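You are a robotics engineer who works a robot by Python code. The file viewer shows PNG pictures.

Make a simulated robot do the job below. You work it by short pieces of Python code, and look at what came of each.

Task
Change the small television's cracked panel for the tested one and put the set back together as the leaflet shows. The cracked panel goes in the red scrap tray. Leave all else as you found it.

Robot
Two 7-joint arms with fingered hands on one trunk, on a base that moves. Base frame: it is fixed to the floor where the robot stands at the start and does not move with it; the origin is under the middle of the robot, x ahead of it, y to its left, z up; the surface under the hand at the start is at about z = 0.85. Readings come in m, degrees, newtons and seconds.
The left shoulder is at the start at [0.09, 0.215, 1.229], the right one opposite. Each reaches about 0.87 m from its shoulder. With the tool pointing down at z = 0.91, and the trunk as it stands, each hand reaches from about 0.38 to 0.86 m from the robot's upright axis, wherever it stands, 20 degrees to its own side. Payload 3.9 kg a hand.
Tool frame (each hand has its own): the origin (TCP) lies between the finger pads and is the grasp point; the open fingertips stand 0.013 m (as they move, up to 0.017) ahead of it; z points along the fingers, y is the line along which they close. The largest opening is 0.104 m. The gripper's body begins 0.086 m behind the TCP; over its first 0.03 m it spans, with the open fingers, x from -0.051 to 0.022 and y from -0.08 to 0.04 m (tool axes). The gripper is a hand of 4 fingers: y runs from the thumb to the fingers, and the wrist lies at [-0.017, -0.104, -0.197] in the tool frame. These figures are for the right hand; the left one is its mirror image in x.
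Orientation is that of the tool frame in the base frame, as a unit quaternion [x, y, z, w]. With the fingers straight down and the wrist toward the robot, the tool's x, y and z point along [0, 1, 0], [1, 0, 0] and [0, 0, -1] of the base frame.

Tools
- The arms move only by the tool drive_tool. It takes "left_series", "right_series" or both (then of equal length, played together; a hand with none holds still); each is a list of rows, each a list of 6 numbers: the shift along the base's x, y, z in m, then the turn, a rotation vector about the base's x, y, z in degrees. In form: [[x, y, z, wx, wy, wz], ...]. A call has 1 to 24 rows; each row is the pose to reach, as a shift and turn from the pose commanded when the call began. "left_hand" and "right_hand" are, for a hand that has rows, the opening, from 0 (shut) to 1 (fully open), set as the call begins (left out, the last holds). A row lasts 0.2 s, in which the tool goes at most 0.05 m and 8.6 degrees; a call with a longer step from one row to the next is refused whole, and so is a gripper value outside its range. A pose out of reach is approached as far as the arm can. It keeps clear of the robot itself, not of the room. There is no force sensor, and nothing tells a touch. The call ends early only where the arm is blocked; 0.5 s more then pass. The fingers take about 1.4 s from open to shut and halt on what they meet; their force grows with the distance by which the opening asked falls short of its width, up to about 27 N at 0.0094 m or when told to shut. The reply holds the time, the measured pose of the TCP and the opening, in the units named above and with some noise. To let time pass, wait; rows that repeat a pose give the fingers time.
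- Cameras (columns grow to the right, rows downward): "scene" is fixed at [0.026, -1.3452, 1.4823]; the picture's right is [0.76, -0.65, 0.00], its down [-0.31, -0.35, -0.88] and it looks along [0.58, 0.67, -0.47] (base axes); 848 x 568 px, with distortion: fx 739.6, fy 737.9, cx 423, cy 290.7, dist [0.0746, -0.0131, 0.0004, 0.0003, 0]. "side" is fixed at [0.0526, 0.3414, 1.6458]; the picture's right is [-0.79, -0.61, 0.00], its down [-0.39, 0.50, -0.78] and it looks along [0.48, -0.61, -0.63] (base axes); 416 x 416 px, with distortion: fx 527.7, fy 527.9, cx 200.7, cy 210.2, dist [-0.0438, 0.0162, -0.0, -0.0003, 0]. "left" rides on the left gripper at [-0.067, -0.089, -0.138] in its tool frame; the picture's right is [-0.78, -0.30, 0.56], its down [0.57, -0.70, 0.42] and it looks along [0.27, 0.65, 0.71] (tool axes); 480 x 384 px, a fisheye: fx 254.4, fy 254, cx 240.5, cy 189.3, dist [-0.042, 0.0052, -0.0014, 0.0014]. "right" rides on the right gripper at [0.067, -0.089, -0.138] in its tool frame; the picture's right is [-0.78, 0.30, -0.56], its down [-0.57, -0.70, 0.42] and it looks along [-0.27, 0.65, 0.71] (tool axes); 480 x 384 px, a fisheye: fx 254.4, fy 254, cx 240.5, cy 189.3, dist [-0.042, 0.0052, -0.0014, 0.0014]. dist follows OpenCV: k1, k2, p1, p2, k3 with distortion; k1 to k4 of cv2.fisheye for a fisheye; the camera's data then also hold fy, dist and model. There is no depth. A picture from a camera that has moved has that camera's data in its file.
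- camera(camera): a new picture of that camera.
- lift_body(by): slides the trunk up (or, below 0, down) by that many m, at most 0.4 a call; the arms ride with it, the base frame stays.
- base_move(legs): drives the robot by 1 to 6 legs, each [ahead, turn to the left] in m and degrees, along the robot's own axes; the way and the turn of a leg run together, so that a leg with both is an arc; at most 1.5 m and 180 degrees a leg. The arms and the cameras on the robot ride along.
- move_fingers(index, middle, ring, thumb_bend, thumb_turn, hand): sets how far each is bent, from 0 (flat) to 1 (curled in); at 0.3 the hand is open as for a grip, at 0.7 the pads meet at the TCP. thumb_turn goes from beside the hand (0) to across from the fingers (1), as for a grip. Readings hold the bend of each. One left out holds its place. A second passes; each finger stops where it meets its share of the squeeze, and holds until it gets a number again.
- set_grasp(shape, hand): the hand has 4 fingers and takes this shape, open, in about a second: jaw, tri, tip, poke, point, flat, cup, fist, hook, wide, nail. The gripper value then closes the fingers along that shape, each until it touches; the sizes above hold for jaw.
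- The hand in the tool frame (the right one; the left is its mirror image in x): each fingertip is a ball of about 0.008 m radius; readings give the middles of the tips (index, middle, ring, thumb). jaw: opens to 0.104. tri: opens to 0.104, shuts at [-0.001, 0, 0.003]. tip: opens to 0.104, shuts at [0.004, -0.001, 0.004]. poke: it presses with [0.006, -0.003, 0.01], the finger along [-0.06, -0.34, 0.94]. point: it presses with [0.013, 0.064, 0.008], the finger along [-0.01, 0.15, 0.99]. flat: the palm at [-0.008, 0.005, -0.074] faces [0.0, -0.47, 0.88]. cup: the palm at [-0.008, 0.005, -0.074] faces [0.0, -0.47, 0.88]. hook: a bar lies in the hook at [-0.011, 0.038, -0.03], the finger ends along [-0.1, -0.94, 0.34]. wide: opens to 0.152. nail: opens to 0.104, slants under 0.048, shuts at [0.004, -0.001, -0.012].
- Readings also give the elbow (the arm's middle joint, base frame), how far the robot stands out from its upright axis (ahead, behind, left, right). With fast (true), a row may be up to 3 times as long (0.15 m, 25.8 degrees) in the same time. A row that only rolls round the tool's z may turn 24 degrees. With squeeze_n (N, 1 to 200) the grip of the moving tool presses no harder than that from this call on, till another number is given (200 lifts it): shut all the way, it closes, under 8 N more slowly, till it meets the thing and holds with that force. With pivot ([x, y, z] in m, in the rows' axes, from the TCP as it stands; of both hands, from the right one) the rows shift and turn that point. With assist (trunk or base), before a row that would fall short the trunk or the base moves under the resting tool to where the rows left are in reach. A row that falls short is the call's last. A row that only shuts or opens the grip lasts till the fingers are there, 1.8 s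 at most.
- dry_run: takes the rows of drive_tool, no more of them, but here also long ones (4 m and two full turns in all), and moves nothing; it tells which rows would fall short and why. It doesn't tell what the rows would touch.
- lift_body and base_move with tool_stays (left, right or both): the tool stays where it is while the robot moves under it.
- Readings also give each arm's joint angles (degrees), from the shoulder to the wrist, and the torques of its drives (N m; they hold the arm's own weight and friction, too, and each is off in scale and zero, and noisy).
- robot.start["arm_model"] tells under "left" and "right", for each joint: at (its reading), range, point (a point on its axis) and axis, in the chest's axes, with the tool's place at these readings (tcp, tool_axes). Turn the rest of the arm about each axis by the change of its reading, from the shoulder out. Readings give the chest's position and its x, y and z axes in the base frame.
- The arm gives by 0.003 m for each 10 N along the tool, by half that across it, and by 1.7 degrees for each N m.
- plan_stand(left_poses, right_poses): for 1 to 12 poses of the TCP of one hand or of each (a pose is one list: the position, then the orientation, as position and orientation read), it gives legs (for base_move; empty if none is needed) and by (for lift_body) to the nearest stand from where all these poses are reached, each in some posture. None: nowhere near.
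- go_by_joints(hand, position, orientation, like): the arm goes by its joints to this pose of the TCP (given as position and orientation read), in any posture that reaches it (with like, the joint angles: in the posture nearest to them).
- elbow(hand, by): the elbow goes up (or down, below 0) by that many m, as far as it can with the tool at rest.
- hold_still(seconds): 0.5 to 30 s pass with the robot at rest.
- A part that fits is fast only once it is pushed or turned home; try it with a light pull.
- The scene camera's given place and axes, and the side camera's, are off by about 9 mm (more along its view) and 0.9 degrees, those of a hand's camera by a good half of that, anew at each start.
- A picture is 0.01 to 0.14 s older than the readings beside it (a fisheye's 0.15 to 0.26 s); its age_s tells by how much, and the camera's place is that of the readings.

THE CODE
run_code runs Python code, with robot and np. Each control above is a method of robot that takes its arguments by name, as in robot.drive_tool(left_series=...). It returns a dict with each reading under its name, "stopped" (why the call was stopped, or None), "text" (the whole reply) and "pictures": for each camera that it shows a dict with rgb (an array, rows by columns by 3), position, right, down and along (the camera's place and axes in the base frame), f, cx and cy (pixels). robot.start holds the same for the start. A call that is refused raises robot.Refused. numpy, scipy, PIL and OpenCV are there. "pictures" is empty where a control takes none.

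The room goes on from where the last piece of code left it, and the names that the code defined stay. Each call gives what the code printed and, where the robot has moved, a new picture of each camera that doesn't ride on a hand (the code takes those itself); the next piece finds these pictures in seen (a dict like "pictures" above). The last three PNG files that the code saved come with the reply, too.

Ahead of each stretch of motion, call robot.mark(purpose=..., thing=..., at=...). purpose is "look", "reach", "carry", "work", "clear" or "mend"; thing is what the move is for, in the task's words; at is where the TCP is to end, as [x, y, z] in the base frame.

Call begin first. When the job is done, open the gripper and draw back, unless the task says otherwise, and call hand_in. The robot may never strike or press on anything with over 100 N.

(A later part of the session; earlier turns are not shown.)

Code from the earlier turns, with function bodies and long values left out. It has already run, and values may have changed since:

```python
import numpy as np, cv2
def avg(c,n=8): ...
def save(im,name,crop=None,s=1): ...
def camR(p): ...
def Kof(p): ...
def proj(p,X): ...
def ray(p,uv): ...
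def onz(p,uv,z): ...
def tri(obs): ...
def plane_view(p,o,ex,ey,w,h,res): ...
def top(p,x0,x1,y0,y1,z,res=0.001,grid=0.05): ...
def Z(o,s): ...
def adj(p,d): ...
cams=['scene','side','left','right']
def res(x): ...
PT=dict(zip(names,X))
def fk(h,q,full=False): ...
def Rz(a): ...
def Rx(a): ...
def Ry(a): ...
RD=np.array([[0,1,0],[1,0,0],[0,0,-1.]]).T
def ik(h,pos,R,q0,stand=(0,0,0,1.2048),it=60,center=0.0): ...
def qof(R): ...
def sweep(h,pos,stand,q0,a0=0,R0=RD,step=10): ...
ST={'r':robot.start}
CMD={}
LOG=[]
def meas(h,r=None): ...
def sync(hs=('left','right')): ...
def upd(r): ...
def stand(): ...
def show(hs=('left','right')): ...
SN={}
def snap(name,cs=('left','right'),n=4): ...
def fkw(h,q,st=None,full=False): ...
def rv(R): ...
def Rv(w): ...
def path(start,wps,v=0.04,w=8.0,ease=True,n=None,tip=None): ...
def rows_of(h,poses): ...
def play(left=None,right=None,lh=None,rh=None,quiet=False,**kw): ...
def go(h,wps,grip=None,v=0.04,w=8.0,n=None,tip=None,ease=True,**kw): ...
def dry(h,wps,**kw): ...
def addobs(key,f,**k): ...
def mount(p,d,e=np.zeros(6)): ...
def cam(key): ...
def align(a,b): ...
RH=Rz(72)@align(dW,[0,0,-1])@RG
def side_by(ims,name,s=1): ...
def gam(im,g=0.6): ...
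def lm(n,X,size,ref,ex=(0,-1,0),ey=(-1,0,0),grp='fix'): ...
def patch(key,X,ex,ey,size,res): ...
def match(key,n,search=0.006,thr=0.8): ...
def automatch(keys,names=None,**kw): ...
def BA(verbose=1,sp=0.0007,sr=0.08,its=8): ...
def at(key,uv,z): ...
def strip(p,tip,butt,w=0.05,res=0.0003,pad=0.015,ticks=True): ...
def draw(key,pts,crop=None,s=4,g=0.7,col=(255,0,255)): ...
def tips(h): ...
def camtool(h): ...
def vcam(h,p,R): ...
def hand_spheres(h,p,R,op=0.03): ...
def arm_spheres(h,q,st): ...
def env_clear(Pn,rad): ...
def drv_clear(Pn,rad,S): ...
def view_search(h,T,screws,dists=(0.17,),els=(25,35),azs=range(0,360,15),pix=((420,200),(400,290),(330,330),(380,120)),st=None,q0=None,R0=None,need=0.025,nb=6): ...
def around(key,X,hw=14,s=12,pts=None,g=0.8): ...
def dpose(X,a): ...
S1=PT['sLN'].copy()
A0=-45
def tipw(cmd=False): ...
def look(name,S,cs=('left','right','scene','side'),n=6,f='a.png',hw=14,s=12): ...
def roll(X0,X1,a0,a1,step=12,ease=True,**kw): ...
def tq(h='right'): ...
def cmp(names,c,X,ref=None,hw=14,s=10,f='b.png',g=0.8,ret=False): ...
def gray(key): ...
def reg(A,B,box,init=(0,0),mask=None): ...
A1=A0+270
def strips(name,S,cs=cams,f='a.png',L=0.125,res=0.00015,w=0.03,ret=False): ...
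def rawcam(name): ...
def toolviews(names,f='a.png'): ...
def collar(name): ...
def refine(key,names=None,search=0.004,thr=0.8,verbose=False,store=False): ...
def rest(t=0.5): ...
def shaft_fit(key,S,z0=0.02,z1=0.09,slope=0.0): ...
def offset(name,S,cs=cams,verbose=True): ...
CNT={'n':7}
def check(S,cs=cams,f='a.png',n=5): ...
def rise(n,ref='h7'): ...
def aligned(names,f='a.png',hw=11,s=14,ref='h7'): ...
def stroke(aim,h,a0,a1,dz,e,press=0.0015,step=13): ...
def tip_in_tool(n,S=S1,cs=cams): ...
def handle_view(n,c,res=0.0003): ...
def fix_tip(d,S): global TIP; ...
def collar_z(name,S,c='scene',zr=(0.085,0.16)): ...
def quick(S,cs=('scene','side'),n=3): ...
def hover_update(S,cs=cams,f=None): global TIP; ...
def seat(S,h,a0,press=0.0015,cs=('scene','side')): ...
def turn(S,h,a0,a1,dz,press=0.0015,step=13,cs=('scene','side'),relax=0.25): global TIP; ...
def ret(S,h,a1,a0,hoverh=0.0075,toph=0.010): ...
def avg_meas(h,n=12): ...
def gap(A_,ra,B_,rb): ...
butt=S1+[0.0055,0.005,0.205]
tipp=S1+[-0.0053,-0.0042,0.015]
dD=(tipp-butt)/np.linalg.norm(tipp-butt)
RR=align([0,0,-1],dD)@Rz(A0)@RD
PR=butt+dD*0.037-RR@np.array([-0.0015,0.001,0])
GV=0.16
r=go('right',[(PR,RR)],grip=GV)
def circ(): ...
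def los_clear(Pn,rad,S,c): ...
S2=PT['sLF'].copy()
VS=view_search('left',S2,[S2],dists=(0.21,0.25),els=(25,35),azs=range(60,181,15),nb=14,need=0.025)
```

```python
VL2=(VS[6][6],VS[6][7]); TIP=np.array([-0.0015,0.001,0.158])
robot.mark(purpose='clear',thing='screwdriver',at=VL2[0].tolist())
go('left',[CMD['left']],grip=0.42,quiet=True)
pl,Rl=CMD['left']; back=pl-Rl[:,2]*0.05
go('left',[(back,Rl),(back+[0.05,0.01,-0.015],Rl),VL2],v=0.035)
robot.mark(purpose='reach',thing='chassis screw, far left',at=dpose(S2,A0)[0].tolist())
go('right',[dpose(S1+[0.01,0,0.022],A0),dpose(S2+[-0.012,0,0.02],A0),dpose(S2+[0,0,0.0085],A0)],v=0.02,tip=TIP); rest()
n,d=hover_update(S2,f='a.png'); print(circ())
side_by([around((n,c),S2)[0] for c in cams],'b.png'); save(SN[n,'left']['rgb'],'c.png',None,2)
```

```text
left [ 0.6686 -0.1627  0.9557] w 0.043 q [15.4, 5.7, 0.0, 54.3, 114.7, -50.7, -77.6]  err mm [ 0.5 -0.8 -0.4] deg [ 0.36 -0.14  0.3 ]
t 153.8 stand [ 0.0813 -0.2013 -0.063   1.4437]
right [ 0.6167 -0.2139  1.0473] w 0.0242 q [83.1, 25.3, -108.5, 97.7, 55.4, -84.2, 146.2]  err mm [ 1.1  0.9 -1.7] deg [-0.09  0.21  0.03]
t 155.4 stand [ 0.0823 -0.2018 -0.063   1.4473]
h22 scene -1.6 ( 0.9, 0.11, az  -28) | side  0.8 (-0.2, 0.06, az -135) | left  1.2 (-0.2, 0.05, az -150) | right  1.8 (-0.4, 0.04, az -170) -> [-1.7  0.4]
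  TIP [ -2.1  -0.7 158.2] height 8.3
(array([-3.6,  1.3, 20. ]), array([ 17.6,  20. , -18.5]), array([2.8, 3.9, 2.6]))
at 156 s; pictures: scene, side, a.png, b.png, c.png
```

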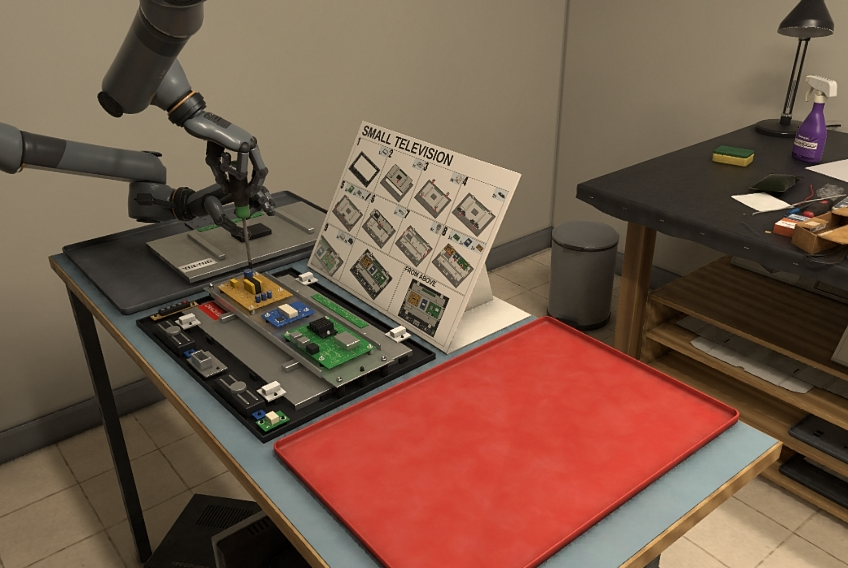

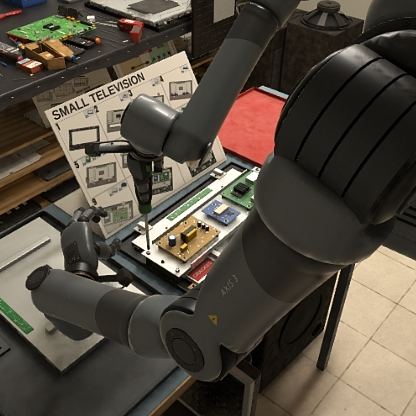

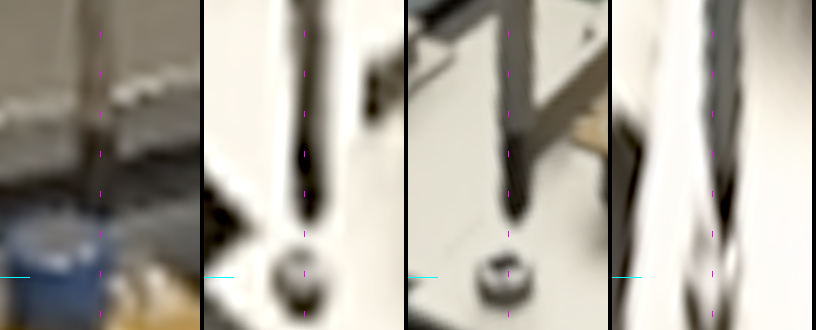

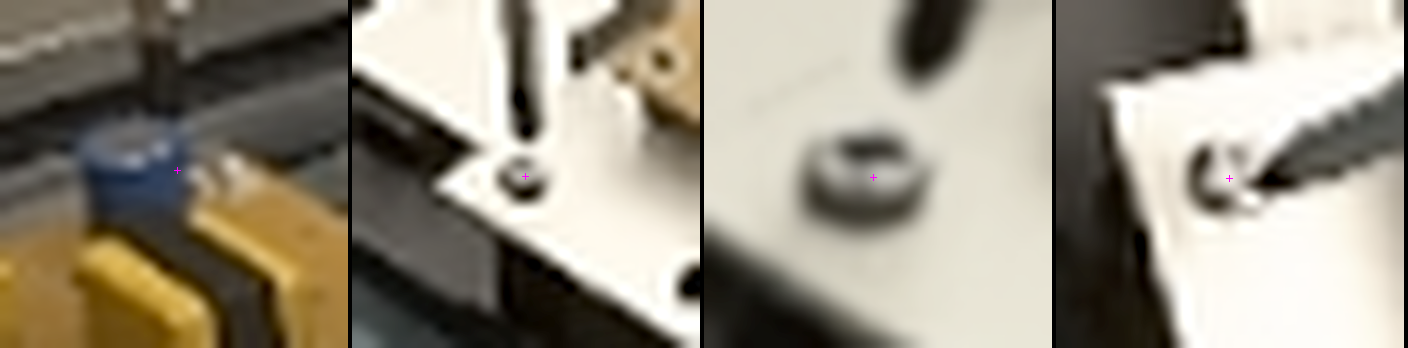

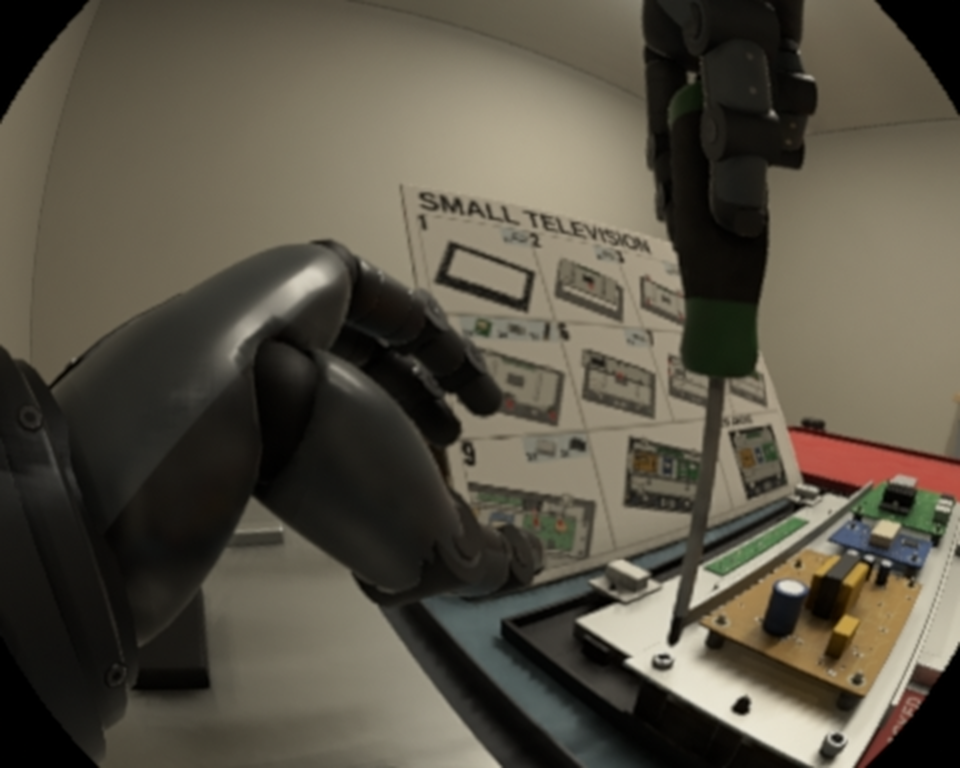

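```python
S2=S2+[0.00055,0.00035,0]; B0=np.zeros(3)
d=offset(n,S2); p,R=CMD['right']; TIP=R.T@(S2+d+[0,0,0.0083]-p); print(TIP)
def heads(names,S,c='left',f='a.png',res=0.00006):
    ims=[]
    for n_ in names:
        im,ex=strip(cam((n_,c)),S+[0,0,-0.006],S+[0,0,0.012],w=0.014,res=res,pad=0.0,ticks=False)
        for z in np.arange(-0.004,0.0101,0.002): im[int((0.012-z)/res),::8]=(255,0,255) if abs(z)>1e-6 else (0,255,255)
        ims.append(im)
    side_by(ims,f)
def unscrew(S,h,nst,a0,a1,cs=cams,qs=('scene','side'),last_ret=True,names=None):
    for k in range(nst):
        if not seat(S,h,a0,cs=qs): return h,False
        r,cz,n_=turn(S,h,a0,a1,0.0007*abs(a1-a0)/360,cs=qs); h=min(h+0.0007*abs(a1-a0)/360,0.0027)
        if r.get('stopped'): return h,False
        if k==nst-1 and not last_ret: break
        ret(S,h,a1,a0); n_,d=hover_update(S,cs); print('  ',circ())
        if names is not None: names.append(n_)
        if np.linalg.norm(d)>0.004: return h,False
    return h,True
robot.mark(purpose='work',thing='chassis screw, far left',at=dpose(S2,A0)[0].tolist())
NM=[n]; h,ok=unscrew(S2,0.0,3,A0,A1,names=NM); heads(NM,S2)
```

```text
h22 scene -1.9 ( 0.9, 0.11, az  -28) | side  1.4 (-0.2, 0.06, az -135) | left  1.8 (-0.2, 0.05, az -150) | right  2.4 (-0.4, 0.04, az -170) -> [-2.2  0.1]
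[-0.00238286 -0.00045965  0.1582    ]
  seat: off [-0.2  0.5] height over head 0.8 OK
  end: off [-0.2 -0.3] rise 0.1 err [ 0.3 -1.   2. ] rot [-0.1  0.1  0.2] t7 0.05 w 0.0241
h25 scene  2.2 ( 0.2, 0.09, az  -28) | side -3.4 ( 0.4, 0.10, az -135) | left -2.4 ( 0.7, 0.17, az -149) | right -2.9 ( 0.1, 0.05, az -171) -> [2.7 0.5]
  TIP [  0.3   0.9 158.4] height 7.8
   (array([-1.6,  1.1, 21.1]), array([ 19.9,  20. , -19.9]), array([3.1, 3.9, 2.4]))
  seat: off [-0.  0.] height over head 0.3 OK
  end: off [-0.2  0.2] rise 0.2 err [0.5 1.3 1.1] rot [0.1 0.1 0.2] t7 0.06 w 0.0238
h28 scene -2.3 ( 1.1, 0.13, az  -28) | side  1.5 (-0.5, 0.07, az -135) | left  2.0 (-0.7, 0.05, az -150) | right  2.4 (-0.9, 0.04, az -170) -> [-2.5  0.2]
  TIP [ -1.6  -1.5 159.8] height 7.2
   (array([-0.6,  0.9, 20.8]), array([ 19.9,  19. , -19.9]), array([3.1, 4.5, 2.4]))
  seat: off [-0.   0.3] height over head -0.0 OK
  end: off [-0.5 -0.3] rise 0.0 err [-1.4  1.   0.8] rot [ 0.2  0.3 -0. ] t7 0.06 w 0.0239
h31 scene -3.9 ( 1.4, 0.16, az  -28) | side -2.4 (-0.1, 0.13, az -135) | left -1.5 ( 0.0, 0.16, az -150) | right -0.6 (-0.5, 0.06, az -171) -> [-1.3  5.2]
  TIP [  1.3  -5.9 163.8] height 5.0
   (array([ 0.4,  2.5, 20. ]), array([ 20.3,  19. , -17.5]), array([4.7, 4.5, 2.2]))
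at 190 s; pictures: scene, side, a.png
```

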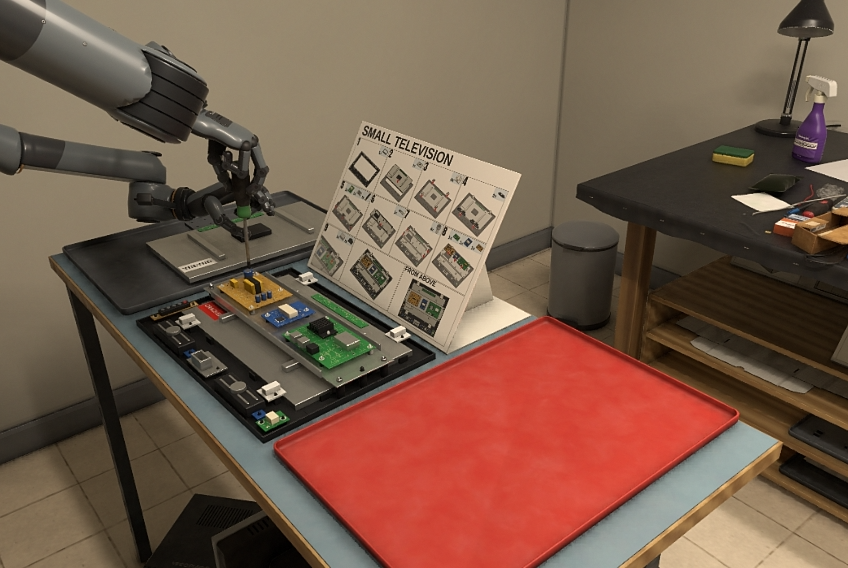

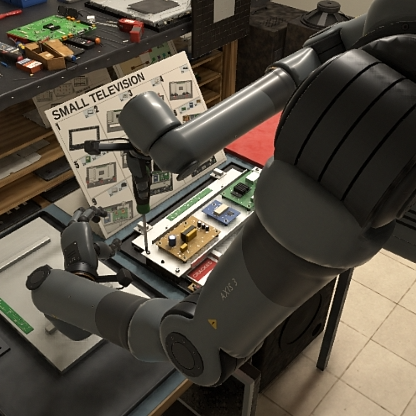

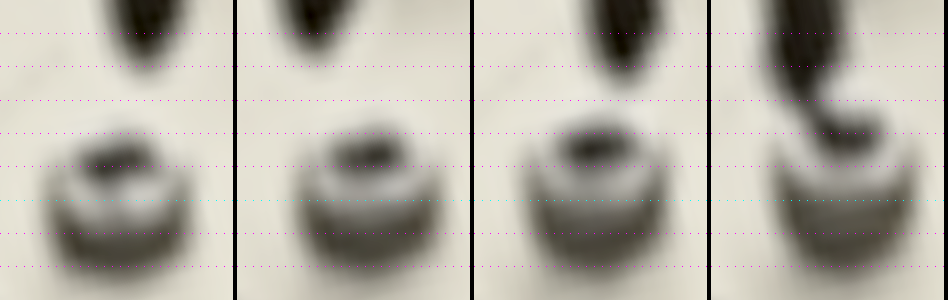

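```python
side_by([handle_view(n_,'left') for n_ in NM]+[handle_view(NM[-1],'side')],'a.png',1)
for n_ in NM:
    d_=offset(n_,S2,verbose=False); print(n_,[np.round(np.array(collar_z(n_,S2+d_,c))*1e3,1) for c in('left','scene','side')],round((SN[n_,'right']['cmd'][0][2]-S2[2])*1e3,1),round((SN[n_,'right']['rd']['right_position'][2]-S2[2])*1e3,1),SN[n_,'right']['rd']['right_joint angles'])
for n_ in ['h3','h4','h9','h10','h16']:
    print(n_,[np.round(np.array(collar_z(n_,S1,c))*1e3,1) for c in('left','scene','side')])
side_by(strips(NM[-1],S2,ret=True,w=0.04),'b.png')
for L_ in LOG[-13:]: print(L_['time_s'],np.round(np.array(L_['right_fingertips'])[[0,1,3]]*1e3,1).tolist(),L_['right_bend'],L_['right_width'],L_['right_joint angles'])
```

```text
h22 [array([123.7,  25.4]), array([119.7,  22.6]), array([115.1,  25. ])] 166.5 166.1 [83.2, 25.5, -108.5, 97.9, 55.4, -84.2, 146.3]
h25 [array([123.5,  25.4]), array([119.2,  22. ]), array([113.9,  24.2])] 166.2 166.2 [93.9, 21.7, -118.5, 98.3, 64.3, -75.4, 151.2]
h28 [array([122.8,  25.2]), array([118.6,  23.6]), array([115.1,  25.8])] 167.0 166.8 [48.2, 21.7, -74.4, 92.9, 20.5, -103.9, 121.3]
h31 [array([123.8,  24.8]), array([116.4,  26. ]), array([118.,  26.])] 168.8 167.8 [50.9, 22.9, -76.7, 93.3, 23.6, -103.1, 123.2]
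h3 [array([114.9,  25.8]), array([110.9,  21. ]), array([106.1,  21.8])]
h4 [array([115.3,  25.8]), array([111.7,  21.8]), array([106.1,  21.4])]
h9 [array([114.9,  25.8]), array([112.4,  21.6]), array([107.2,  21.6])]
h10 [array([115.8,  26. ]), array([113.1,  21.4]), array([108.1,  21.8])]
h16 [array([117. ,  25.6]), array([114.5,  21.8]), array([110.4,  20.8])]
155.9 [[8.0, 17.6, 2.8], [-10.8, 20.0, 3.9], [-0.9, -18.5, 2.6]] [0.63, 0.61, 1.0, 0.6, 1.0] 0.0242 [83.2, 25.5, -108.5, 97.9, 55.4, -84.2, 146.3]
157.1 [[8.0, 17.6, 2.8], [-10.8, 20.0, 3.9], [-0.9, -18.5, 2.6]] [0.63, 0.61, 1.0, 0.6, 1.0] 0.0242 [82.2, 24.6, -108.9, 96.1, 54.8, -83.5, 146.0]
162.6 [[7.8, 19.9, 3.1], [-10.8, 20.0, 3.9], [0.4, -19.9, 2.4]] [0.62, 0.61, 1.0, 0.6, 1.0] 0.0241 [81.0, -1.4, -117.6, 18.3, -62.4, 100.9, -13.3]
166.8 [[7.8, 19.9, 3.1], [-10.8, 20.0, 3.9], [0.4, -19.9, 2.4]] [0.63, 0.61, 1.0, 0.6, 1.0] 0.0236 [94.0, 21.8, -118.5, 98.5, 64.5, -75.5, 151.4]
167.3 [[7.8, 19.9, 3.1], [-10.8, 20.0, 3.9], [0.4, -19.9, 2.4]] [0.63, 0.61, 1.0, 0.6, 1.0] 0.0236 [93.9, 21.7, -118.5, 98.3, 64.3, -75.4, 151.2]
168.5 [[7.8, 19.9, 3.1], [-10.8, 20.0, 3.9], [0.4, -19.9, 2.4]] [0.63, 0.61, 1.0, 0.6, 1.0] 0.0239 [93.0, 21.4, -119.0, 98.0, 63.4, -75.2, 151.8]
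174.7 [[7.8, 19.9, 3.1], [-10.8, 19.0, 4.5], [0.4, -19.9, 2.4]] [0.63, 0.62, 1.0, 0.6, 1.0] 0.0238 [77.8, 4.4, -92.5, 47.4, 98.3, -103.3, -167.4]
178.9 [[7.8, 19.9, 3.1], [-10.8, 19.0, 4.5], [0.4, -19.9, 2.4]] [0.62, 0.62, 1.0, 0.6, 1.0] 0.024 [48.1, 21.8, -74.3, 92.9, 20.5, -104.0, 121.5]
179.4 [[7.8, 19.9, 3.1], [-10.8, 19.0, 4.5], [0.4, -19.9, 2.4]] [0.62, 0.62, 1.0, 0.6, 1.0] 0.024 [48.2, 21.7, -74.4, 92.9, 20.5, -103.9, 121.3]
180.7 [[7.8, 19.9, 3.1], [-10.8, 19.0, 4.5], [0.2, -18.2, 1.9]] [0.62, 0.62, 1.0, 0.6, 1.0] 0.024 [48.0, 21.4, -74.7, 91.4, 20.2, -102.7, 121.2]
185.7 [[7.8, 19.9, 3.1], [-10.8, 19.0, 4.5], [-1.0, -18.3, 2.0]] [0.62, 0.62, 1.0, 0.6, 1.0] 0.0239 [77.9, 5.4, -92.2, 48.8, 98.5, -103.6, -166.8]
189.9 [[8.7, 18.6, 3.3], [-10.8, 19.0, 4.5], [0.7, -17.5, 2.2]] [0.62, 0.62, 1.0, 0.61, 1.0] 0.0227 [50.8, 22.9, -76.6, 93.3, 23.5, -103.1, 123.4]
190.4 [[9.3, 20.3, 4.7], [-10.8, 19.0, 4.5], [0.7, -17.5, 2.2]] [0.61, 0.61, 1.0, 0.61, 1.0] 0.0223 [50.9, 22.9, -76.7, 93.3, 23.6, -103.1, 123.2]
at 190 s; pictures: a.png, b.png
```

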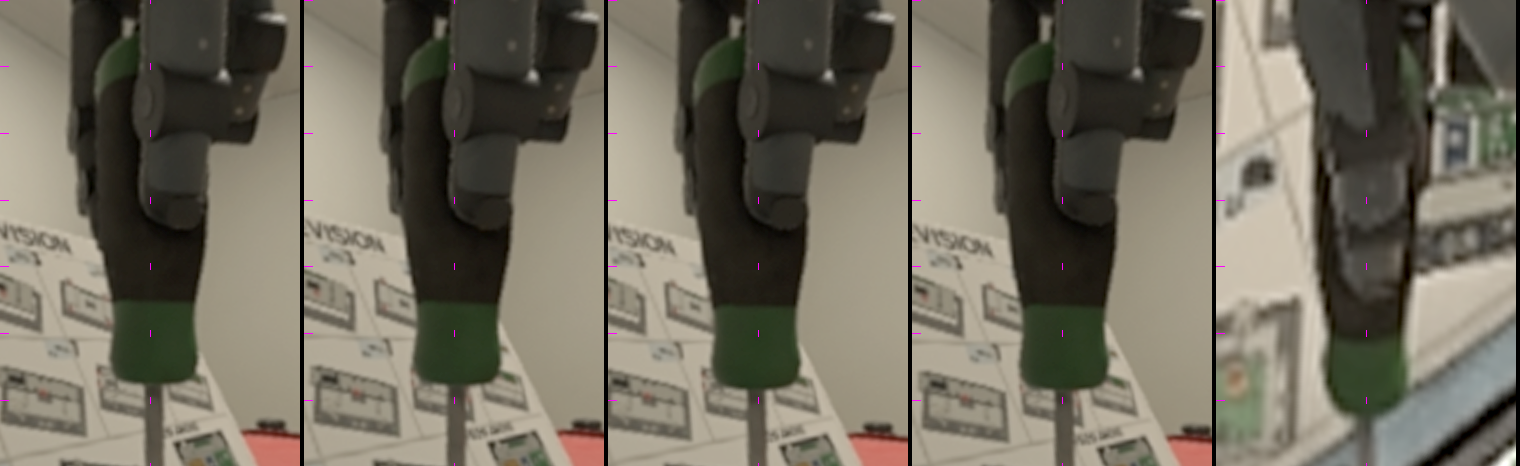

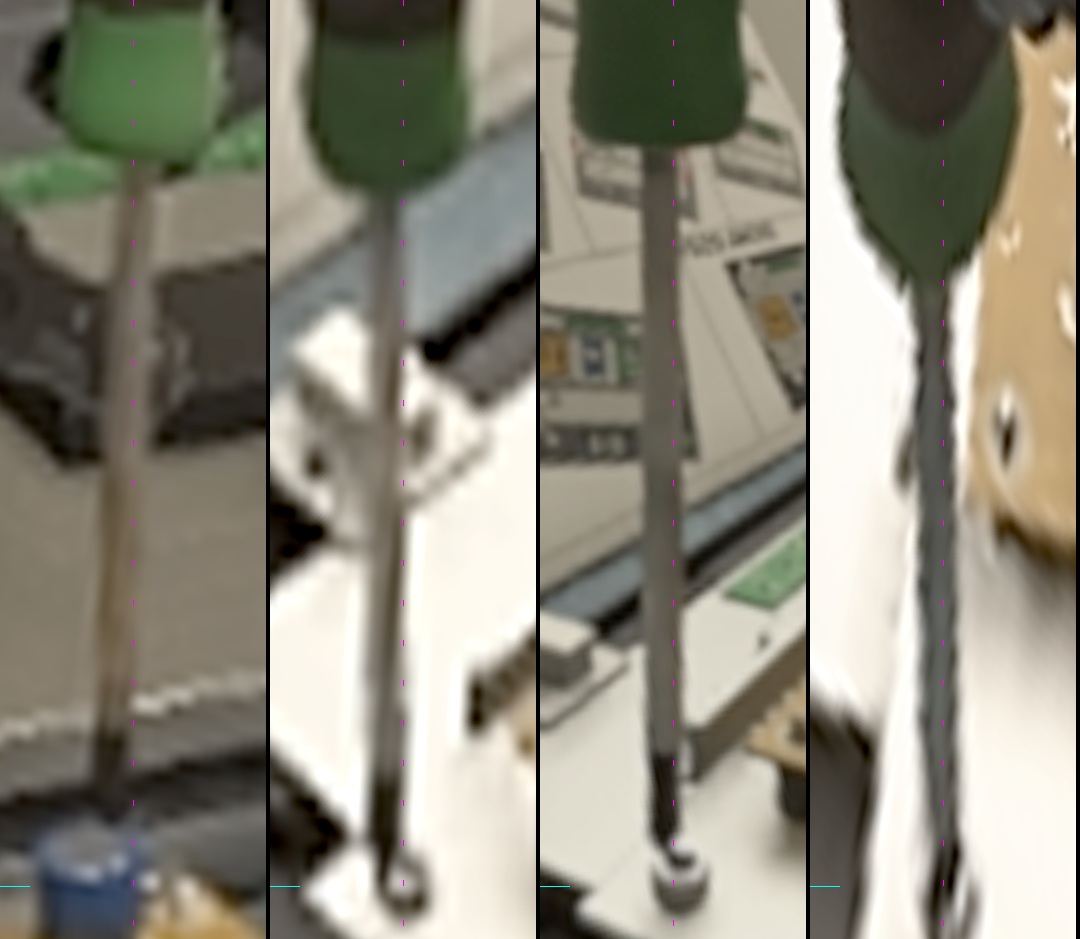

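```python
ref=NM[-1]; A=gray((ref,'right'))
for k in range(4):
    rest(); nm='w%d'%k; snap(nm,('right',),4); B=gray((nm,'right'))
    print(nm,'collar',np.round(reg(A,B,(190,240,215,268))[0],2),'shaft/tip',np.round(reg(A,B,(166,262,182,280))[0],2),'bg',np.round(reg(A,B,(100,200,150,260))[0],2),'thumb',np.round(reg(A,B,(220,262,250,290))[0],2),'index',np.round(reg(A,B,(235,170,270,195))[0],2),ST['r']['right_width'],ST['r']['right_bend'])
```

```text
w0 collar [-0.87 -0.29] shaft/tip [-1.22 -0.5 ] bg [-0.68 -0.18] thumb [-0.52  0.02] index [-0.14  0.19] 0.0233 [0.62, 0.61, 1.0, 0.61, 1.0]
w1 collar [-0.54 -0.32] shaft/tip [-0.77 -0.58] bg [-0.65 -0.33] thumb [-0.64 -0.04] index [-0.1  0.1] 0.0234 [0.62, 0.61, 1.0, 0.61, 1.0]
w2 collar [-0.56 -0.32] shaft/tip [-0.84 -0.57] bg [-0.52 -0.31] thumb [-0.6  -0.03] index [-0.1   0.09] 0.0234 [0.62, 0.61, 1.0, 0.61, 1.0]
w3 collar [-0.55 -0.32] shaft/tip [-0.81 -0.64] bg [-0.5  -0.33] thumb [-0.6  -0.03] index [-0.09  0.09] 0.0234 [0.62, 0.61, 1.0, 0.61, 1.0]
at 192 s; pictures: scene, side
```

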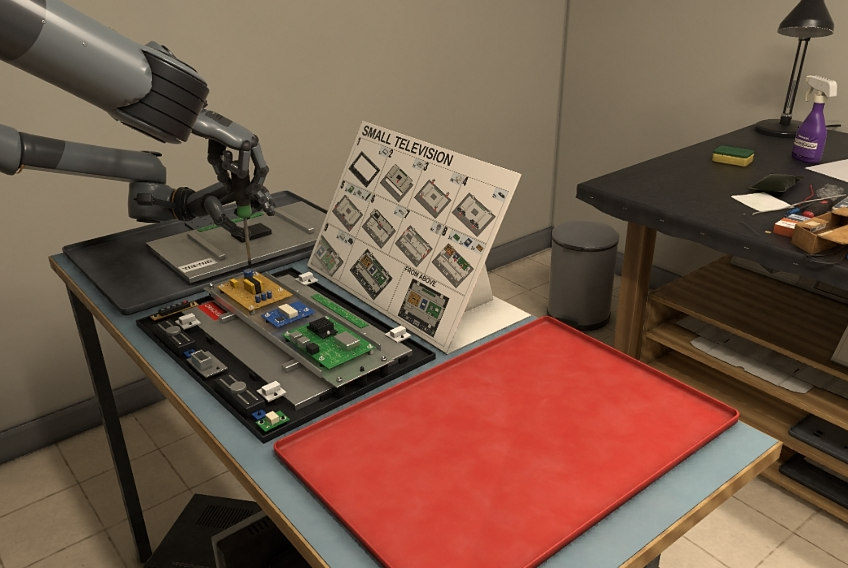

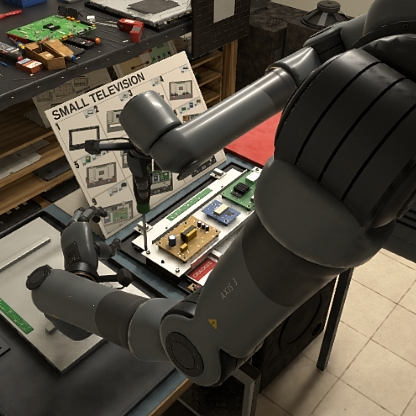

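```python
CZC={'scene':0.1114,'left':0.1152,'side':0.1064}; ZC={'c':'left'}
def seat_z(name,S):
    c=ZC['c']; return collar_z(name,S,c)[0]-CZC[c]
def quick(S,cs=('scene','side'),n=3):
    CNT['n']+=1; name='h%d'%CNT['n']; al=tuple(set(cs)|{ZC['c']}); snap(name,al,n)
    for c in al:
        if c in('left','right'): refine((name,c),search=0.008)
    d=offset(name,S,cs,False); return name,d,seat_z(name,S+d)
def hover_update(S,cs=cams,f=None):
    global TIP
    name,d=check(S,cs,f=f); cz=seat_z(name,S+d); p,R=CMD['right']
    TIP=R.T@(S+d+[0,0,cz]-p); print('  TIP',np.round(TIP*1e3,1),'height',round(cz*1e3,1)); return name,d
def ret(S,h,a1,a0,hoverh=0.008,toph=0.011,step=20):
    n=int(np.ceil(abs(a1-a0)/step))+3; sp=np.ones(n); sp[[0,-2]]=0.55; sp[-1]=0.2; sp[1]=sp[-3]=0.85; u=np.cumsum(sp)/sp.sum()
    s=[dpose(S+[0,0,h+0.003],a1),dpose(S+[0,0,h+0.008],a1)]+[dpose(S+[0,0,h+toph+(hoverh-toph)*f**4],a1+(a0-a1)*f) for f in u]
    r=play(right=s,quiet=True); rest(); return r
n,d=hover_update(S2); h=0.0015
d_=dry('right',[dpose(S2+[0,0,0.009],-60)]+[dpose(S2+[0,0,0.003],a) for a in range(-45,211,15)])
if 'every row' in d_['text']:
    play(right=roll(S2+[0,0,h+0.008],S2+[0,0,h+0.008],-45,-60,8),quiet=True)
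    NM.append(n); h,ok=unscrew(S2,h,3,-60,210,names=NM); heads(NM,S2)
```

```text
h32 scene -2.0 ( 1.4, 0.14, az  -28) | side -3.5 ( 0.3, 0.12, az -135) | left -2.5 ( 0.4, 0.17, az -150) | right -1.2 (-0.3, 0.05, az -171) -> [0.3 4.6]
  TIP [  2.   -4.4 159.7] height 9.1
every row is in reach
right fingertips at the last pose, as now bent (base frame): [[0.599, -0.234, 1.042], [0.589, -0.217, 1.041], [0.6, -0.189, 1.11], [0.627, -0.208, 1.043]]
  seat: off [ 0.1 -0.2] height over head 0.2 OK
  end: off [-1.6  0.1] rise 1.7 err [-1.  -1.1  1.9] rot [-0.1  0.2 -0.2] t7 0.02 w 0.0235
Traceback (most recent call last):
  File "code65", line 22, in <module>
    NM.append(n); h,ok=unscrew(S2,h,3,-60,210,names=NM); heads(NM,S2)
                       ~~~~~~~^^^^^^^^^^^^^^^^^^^^^^^^^
  File "code62", line 17, in unscrew
    ret(S,h,a1,a0); n_,d=hover_update(S,cs); print('  ',circ())
    ~~~^^^^^^^^^^^
  File "code65", line 17, in ret
    r=play(right=s,quiet=True); rest(); return r
  File "code14", line 36, in play
    r=upd(robot.drive_tool(**args,**kw))
          ~~~~~~~~~~~~~~~~^^^^^^^^^^^^^
Refused: row 3 steps farther than a row can; nothing moved
at 200 s; pictures: scene, side
```

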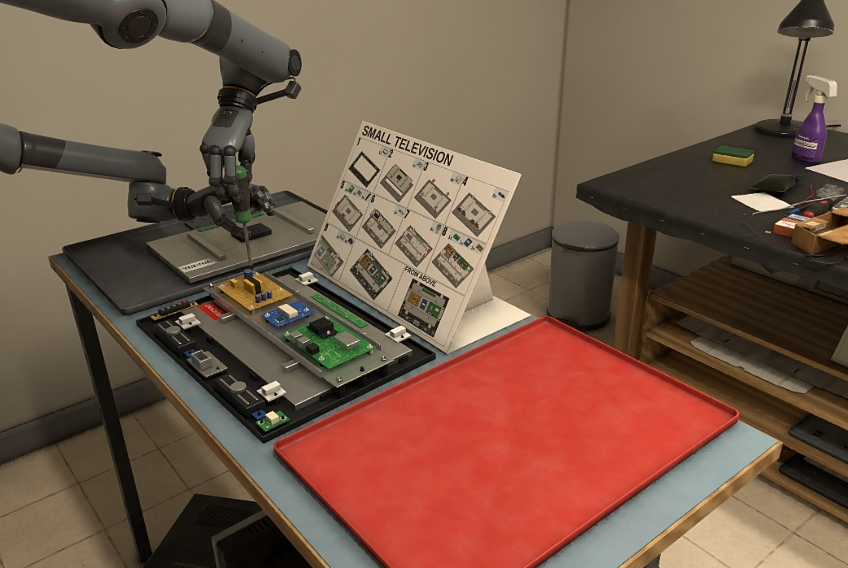

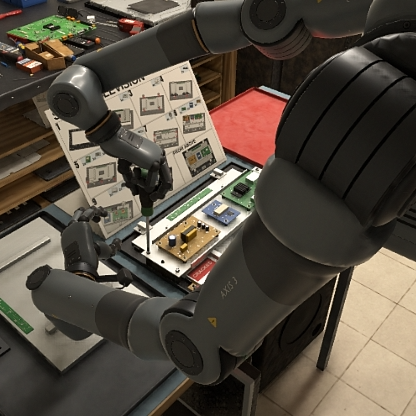

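```python
def ret(S,h,a1,a0,hoverh=0.008,toph=0.0105,step=20):
    step=min(step,max(8.0,np.degrees(0.0015/max(np.linalg.norm(TIP[:2]),1e-4))))
    n=int(np.ceil(abs(a1-a0)/step))+3; sp=np.ones(n); sp[[0,-2]]=0.42; sp[-1]=0.2; sp[1]=sp[-3]=0.85; u=np.cumsum(sp)/sp.sum()
    hs=np.full(n,toph); hs[-2]=(toph+hoverh)/2; hs[-1]=hoverh
    s=[dpose(S+[0,0,h+0.004],a1),dpose(S+[0,0,h+toph-0.001],a1)]+[dpose(S+[0,0,h+z],a1+(a0-a1)*f) for f,z in zip(u,hs)]
    r=play(right=s,quiet=True); rest(); return r
h=0.002; ret(S2,h,210,-60); n,d=hover_update(S2); NM.append(n)
if np.linalg.norm(d)<0.0045: h,ok=unscrew(S2,h,2,-60,210,names=NM)
heads(NM[:1]+NM[3:],S2); print(ST['r']['right_joint angles'])
```

```text
h35 scene -1.9 ( 1.8, 0.14, az  -28) | side  1.7 (-0.4, 0.07, az -135) | left  2.1 (-0.8, 0.05, az -150) | right  2.7 (-1.8, 0.08, az  174) -> [-2.4 -0.2]
  TIP [ -1.   -4.6 161. ] height 8.7
  seat: off [ 0.5 -0.2] height over head 1.2 OK
  end: off [-1.1 -0.1] rise 2.1 err [-0.4  0.9  1.5] rot [0.  0.3 0.2] t7 0.1 w 0.0227
h38 scene  1.9 ( 1.7, 0.20, az  -28) | side -3.5 ( 0.1, 0.10, az -135) | left -3.1 (-0.1, 0.17, az -150) | right -3.5 (-1.1, 0.05, az  173) -> [3.1 1.3]
  TIP [  2.3  -3.3 161. ] height 10.6
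   (array([-0. ,  1.7, 19. ]), array([ 18.8,  16.9, -17.3]), array([2.9, 4. , 2.2]))
  seat: off [ 0.1 -0. ] height over head -0.3 OK
  end: off [-1.2  0. ] rise 2.8 err [-0.5  0.3  1.2] rot [0.2 0.  0.3] t7 0.03 w 0.0214
h41 scene -0.8 ( 1.5, 0.12, az  -28) | side -2.1 (-0.0, 0.14, az -135) | left -0.9 (-0.2, 0.18, az -149) | right -0.1 (-1.7, 0.07, az  175) -> [0.1 1.9]
  TIP [  2.6  -4.3 161.6] height 10.1
   (array([ 0.9,  1.4, 18.9]), array([ 18.8,  16.2, -17.5]), array([2.9, 4.4, 2.8]))
[91.3, 20.6, -113.0, 93.9, 72.2, -83.2, 157.5]
at 225 s; pictures: scene, side, a.png
```

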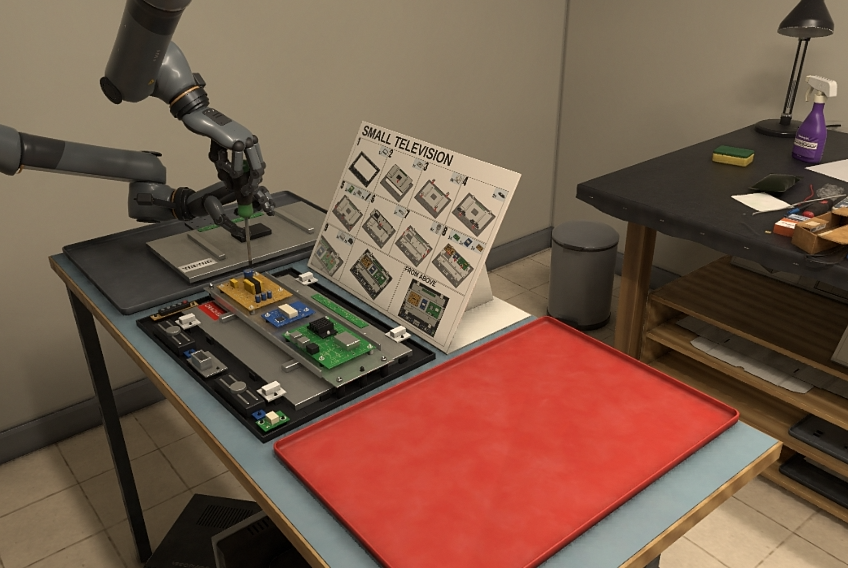

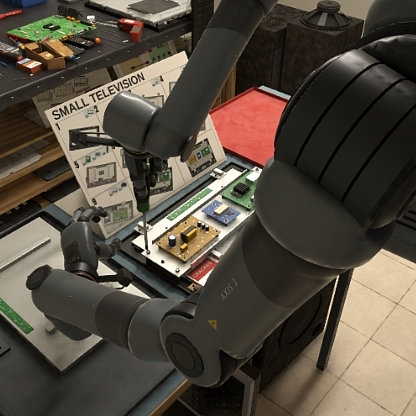

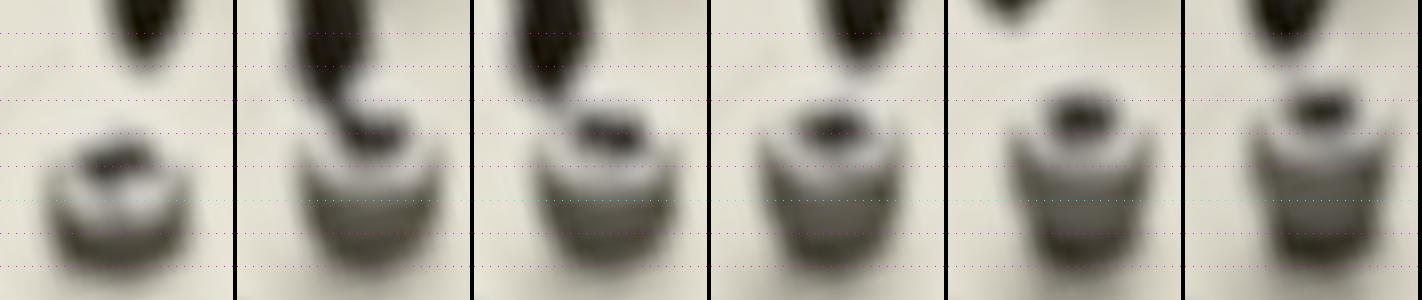

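```python
h,ok=unscrew(S2,0.0028,1,-60,210,names=NM); heads(NM[:1]+NM[5:],S2)
side_by([handle_view(n_,'left') for n_ in (NM[0],NM[-1])]+[handle_view(n_,'scene') for n_ in (NM[0],NM[-1])],'b.png',1)
save(gam(SN[NM[-1],'left']['rgb'],0.7),'c.png',(290,290,450,384),8)
```

```text
seat: off [0.7 0.2] height over head 1.6 OK
  end: off [-0.9 -0.2] rise 2.9 err [ 0.2 -0.1  1. ] rot [-0.2 -0.  -0.1] t7 0.02 w 0.0214
h44 scene -0.7 ( 1.6, 0.12, az  -28) | side  1.4 (-1.1, 0.09, az -135) | left  2.6 (-2.0, 0.11, az -150) | right  1.8 (-2.4, 0.12, az  175) -> [-1.9 -1.7]
  TIP [ -0.8  -2.9 161.7] height 10.6
   (array([-0.1,  1.4, 18.5]), array([ 18. ,  16.2, -17.1]), array([2.9, 3.2, 2.6]))
at 236 s; pictures: scene, side, a.png, b.png, c.png
```

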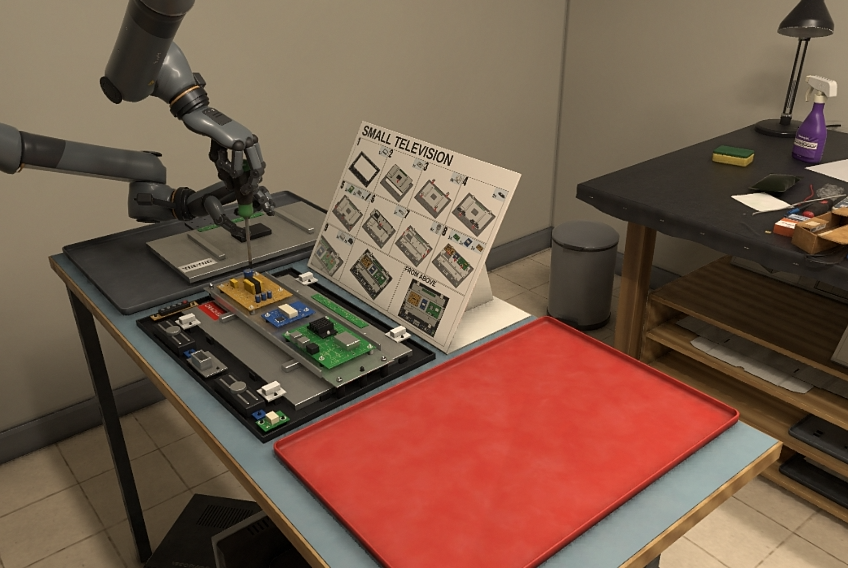

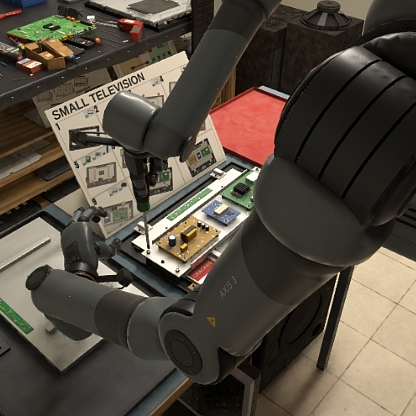

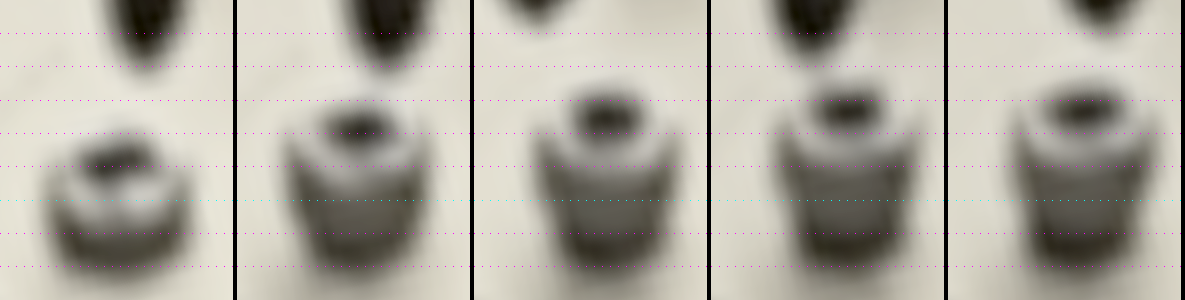

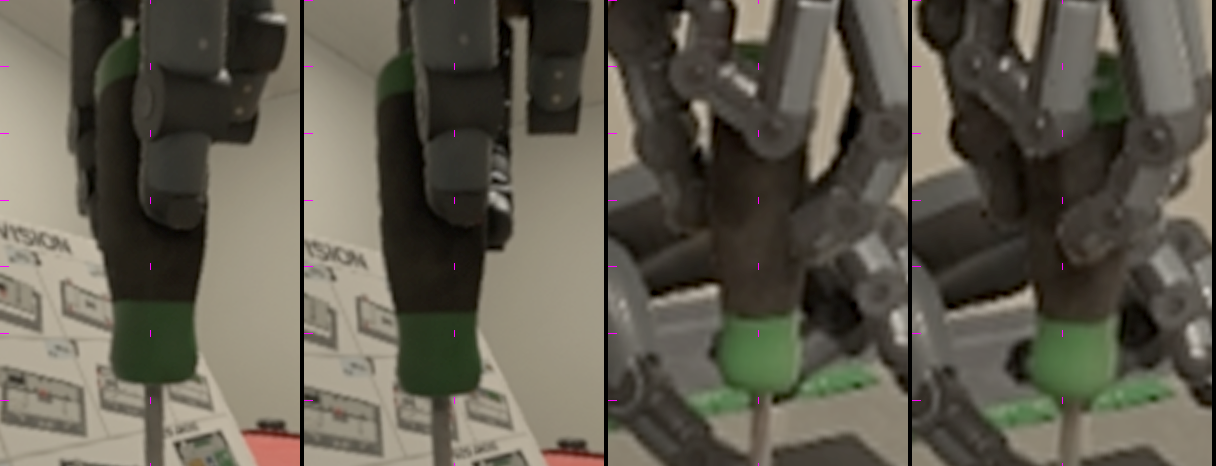

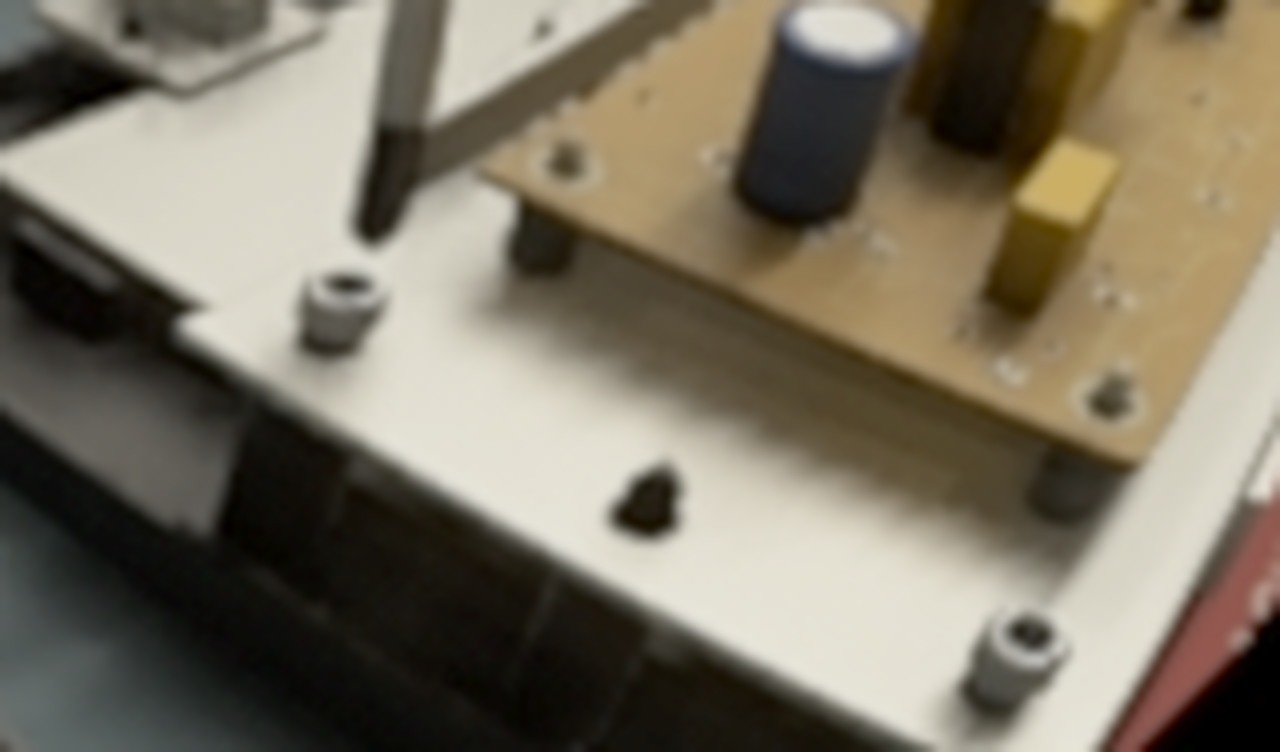

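```python
def left_hold(colc,dD,z,pre_via=True):
    RL=align([0,0,-1],dD)@RH; gp=colc+dD*(colc[2]-z)/abs(dD[2]); PLg=gp-RL[:,2]*0.003; pre=PLg-RL[:,2]*0.055
    wps=([(pre+[0.01,0.01,-0.01],RL)] if pre_via else [])+[(pre,RL),(PLg,RL)]
    pr,Rr=CMD['right']; A_,ra=hand_spheres('right',pr,Rr,0.022); ex_=np.array([colc+dD*z_ for z_ in np.arange(-0.04,0.11,0.01)]); A_=np.r_[A_,ex_]; ra=np.r_[ra,np.full(len(ex_),0.013)]
    s=path(CMD['left'],wps,v=0.025); g=[(gap(A_,ra,*hand_spheres('left',p,R,0.046)),env_clear(*hand_spheres('left',p,R,0.046))) for p,R in s]; print(np.round(np.min(g,0),3))
    return s,PLg,RL
colc=S2+[0.0025,-0.0011,0.124]; dD=np.array([-np.radians(2.2),-np.radians(0.3),-1]); dD/=np.linalg.norm(dD)
s,PLg,RL=left_hold(colc,dD,S2[2]+0.130)
d_=dry('left',s)
if 'every row' in d_['text']:
    robot.mark(purpose='mend',thing='screwdriver',at=PLg.tolist())
    play(left=s,lh=0.45); rest(); snap('g4',cams,4); pts=np.r_[tips('left'),[colc]]
    side_by([draw(('g4','left'),pts,(160,130,340,310),4),draw(('g4','scene'),pts,(200,165,290,255),8),],'a.png')
```

```text
[0.008 0.044]
every row is in reach
left fingertips at the last pose, as now bent (base frame): [[0.646, -0.23, 1.02], [0.646, -0.227, 1.0], [0.634, -0.157, 0.993], [0.59, -0.205, 1.014]]
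left [ 0.6197 -0.2132  1.0142] w 0.0451 q [22.0, 16.5, -21.8, 61.9, 111.4, -56.7, -13.1]  err mm [0.1 1.3 1.2] deg [0.46 0.1  0.15]
t 239.0 stand [ 0.0798 -0.2011 -0.063   1.4444]
at 239 s; pictures: scene, side, a.png
```

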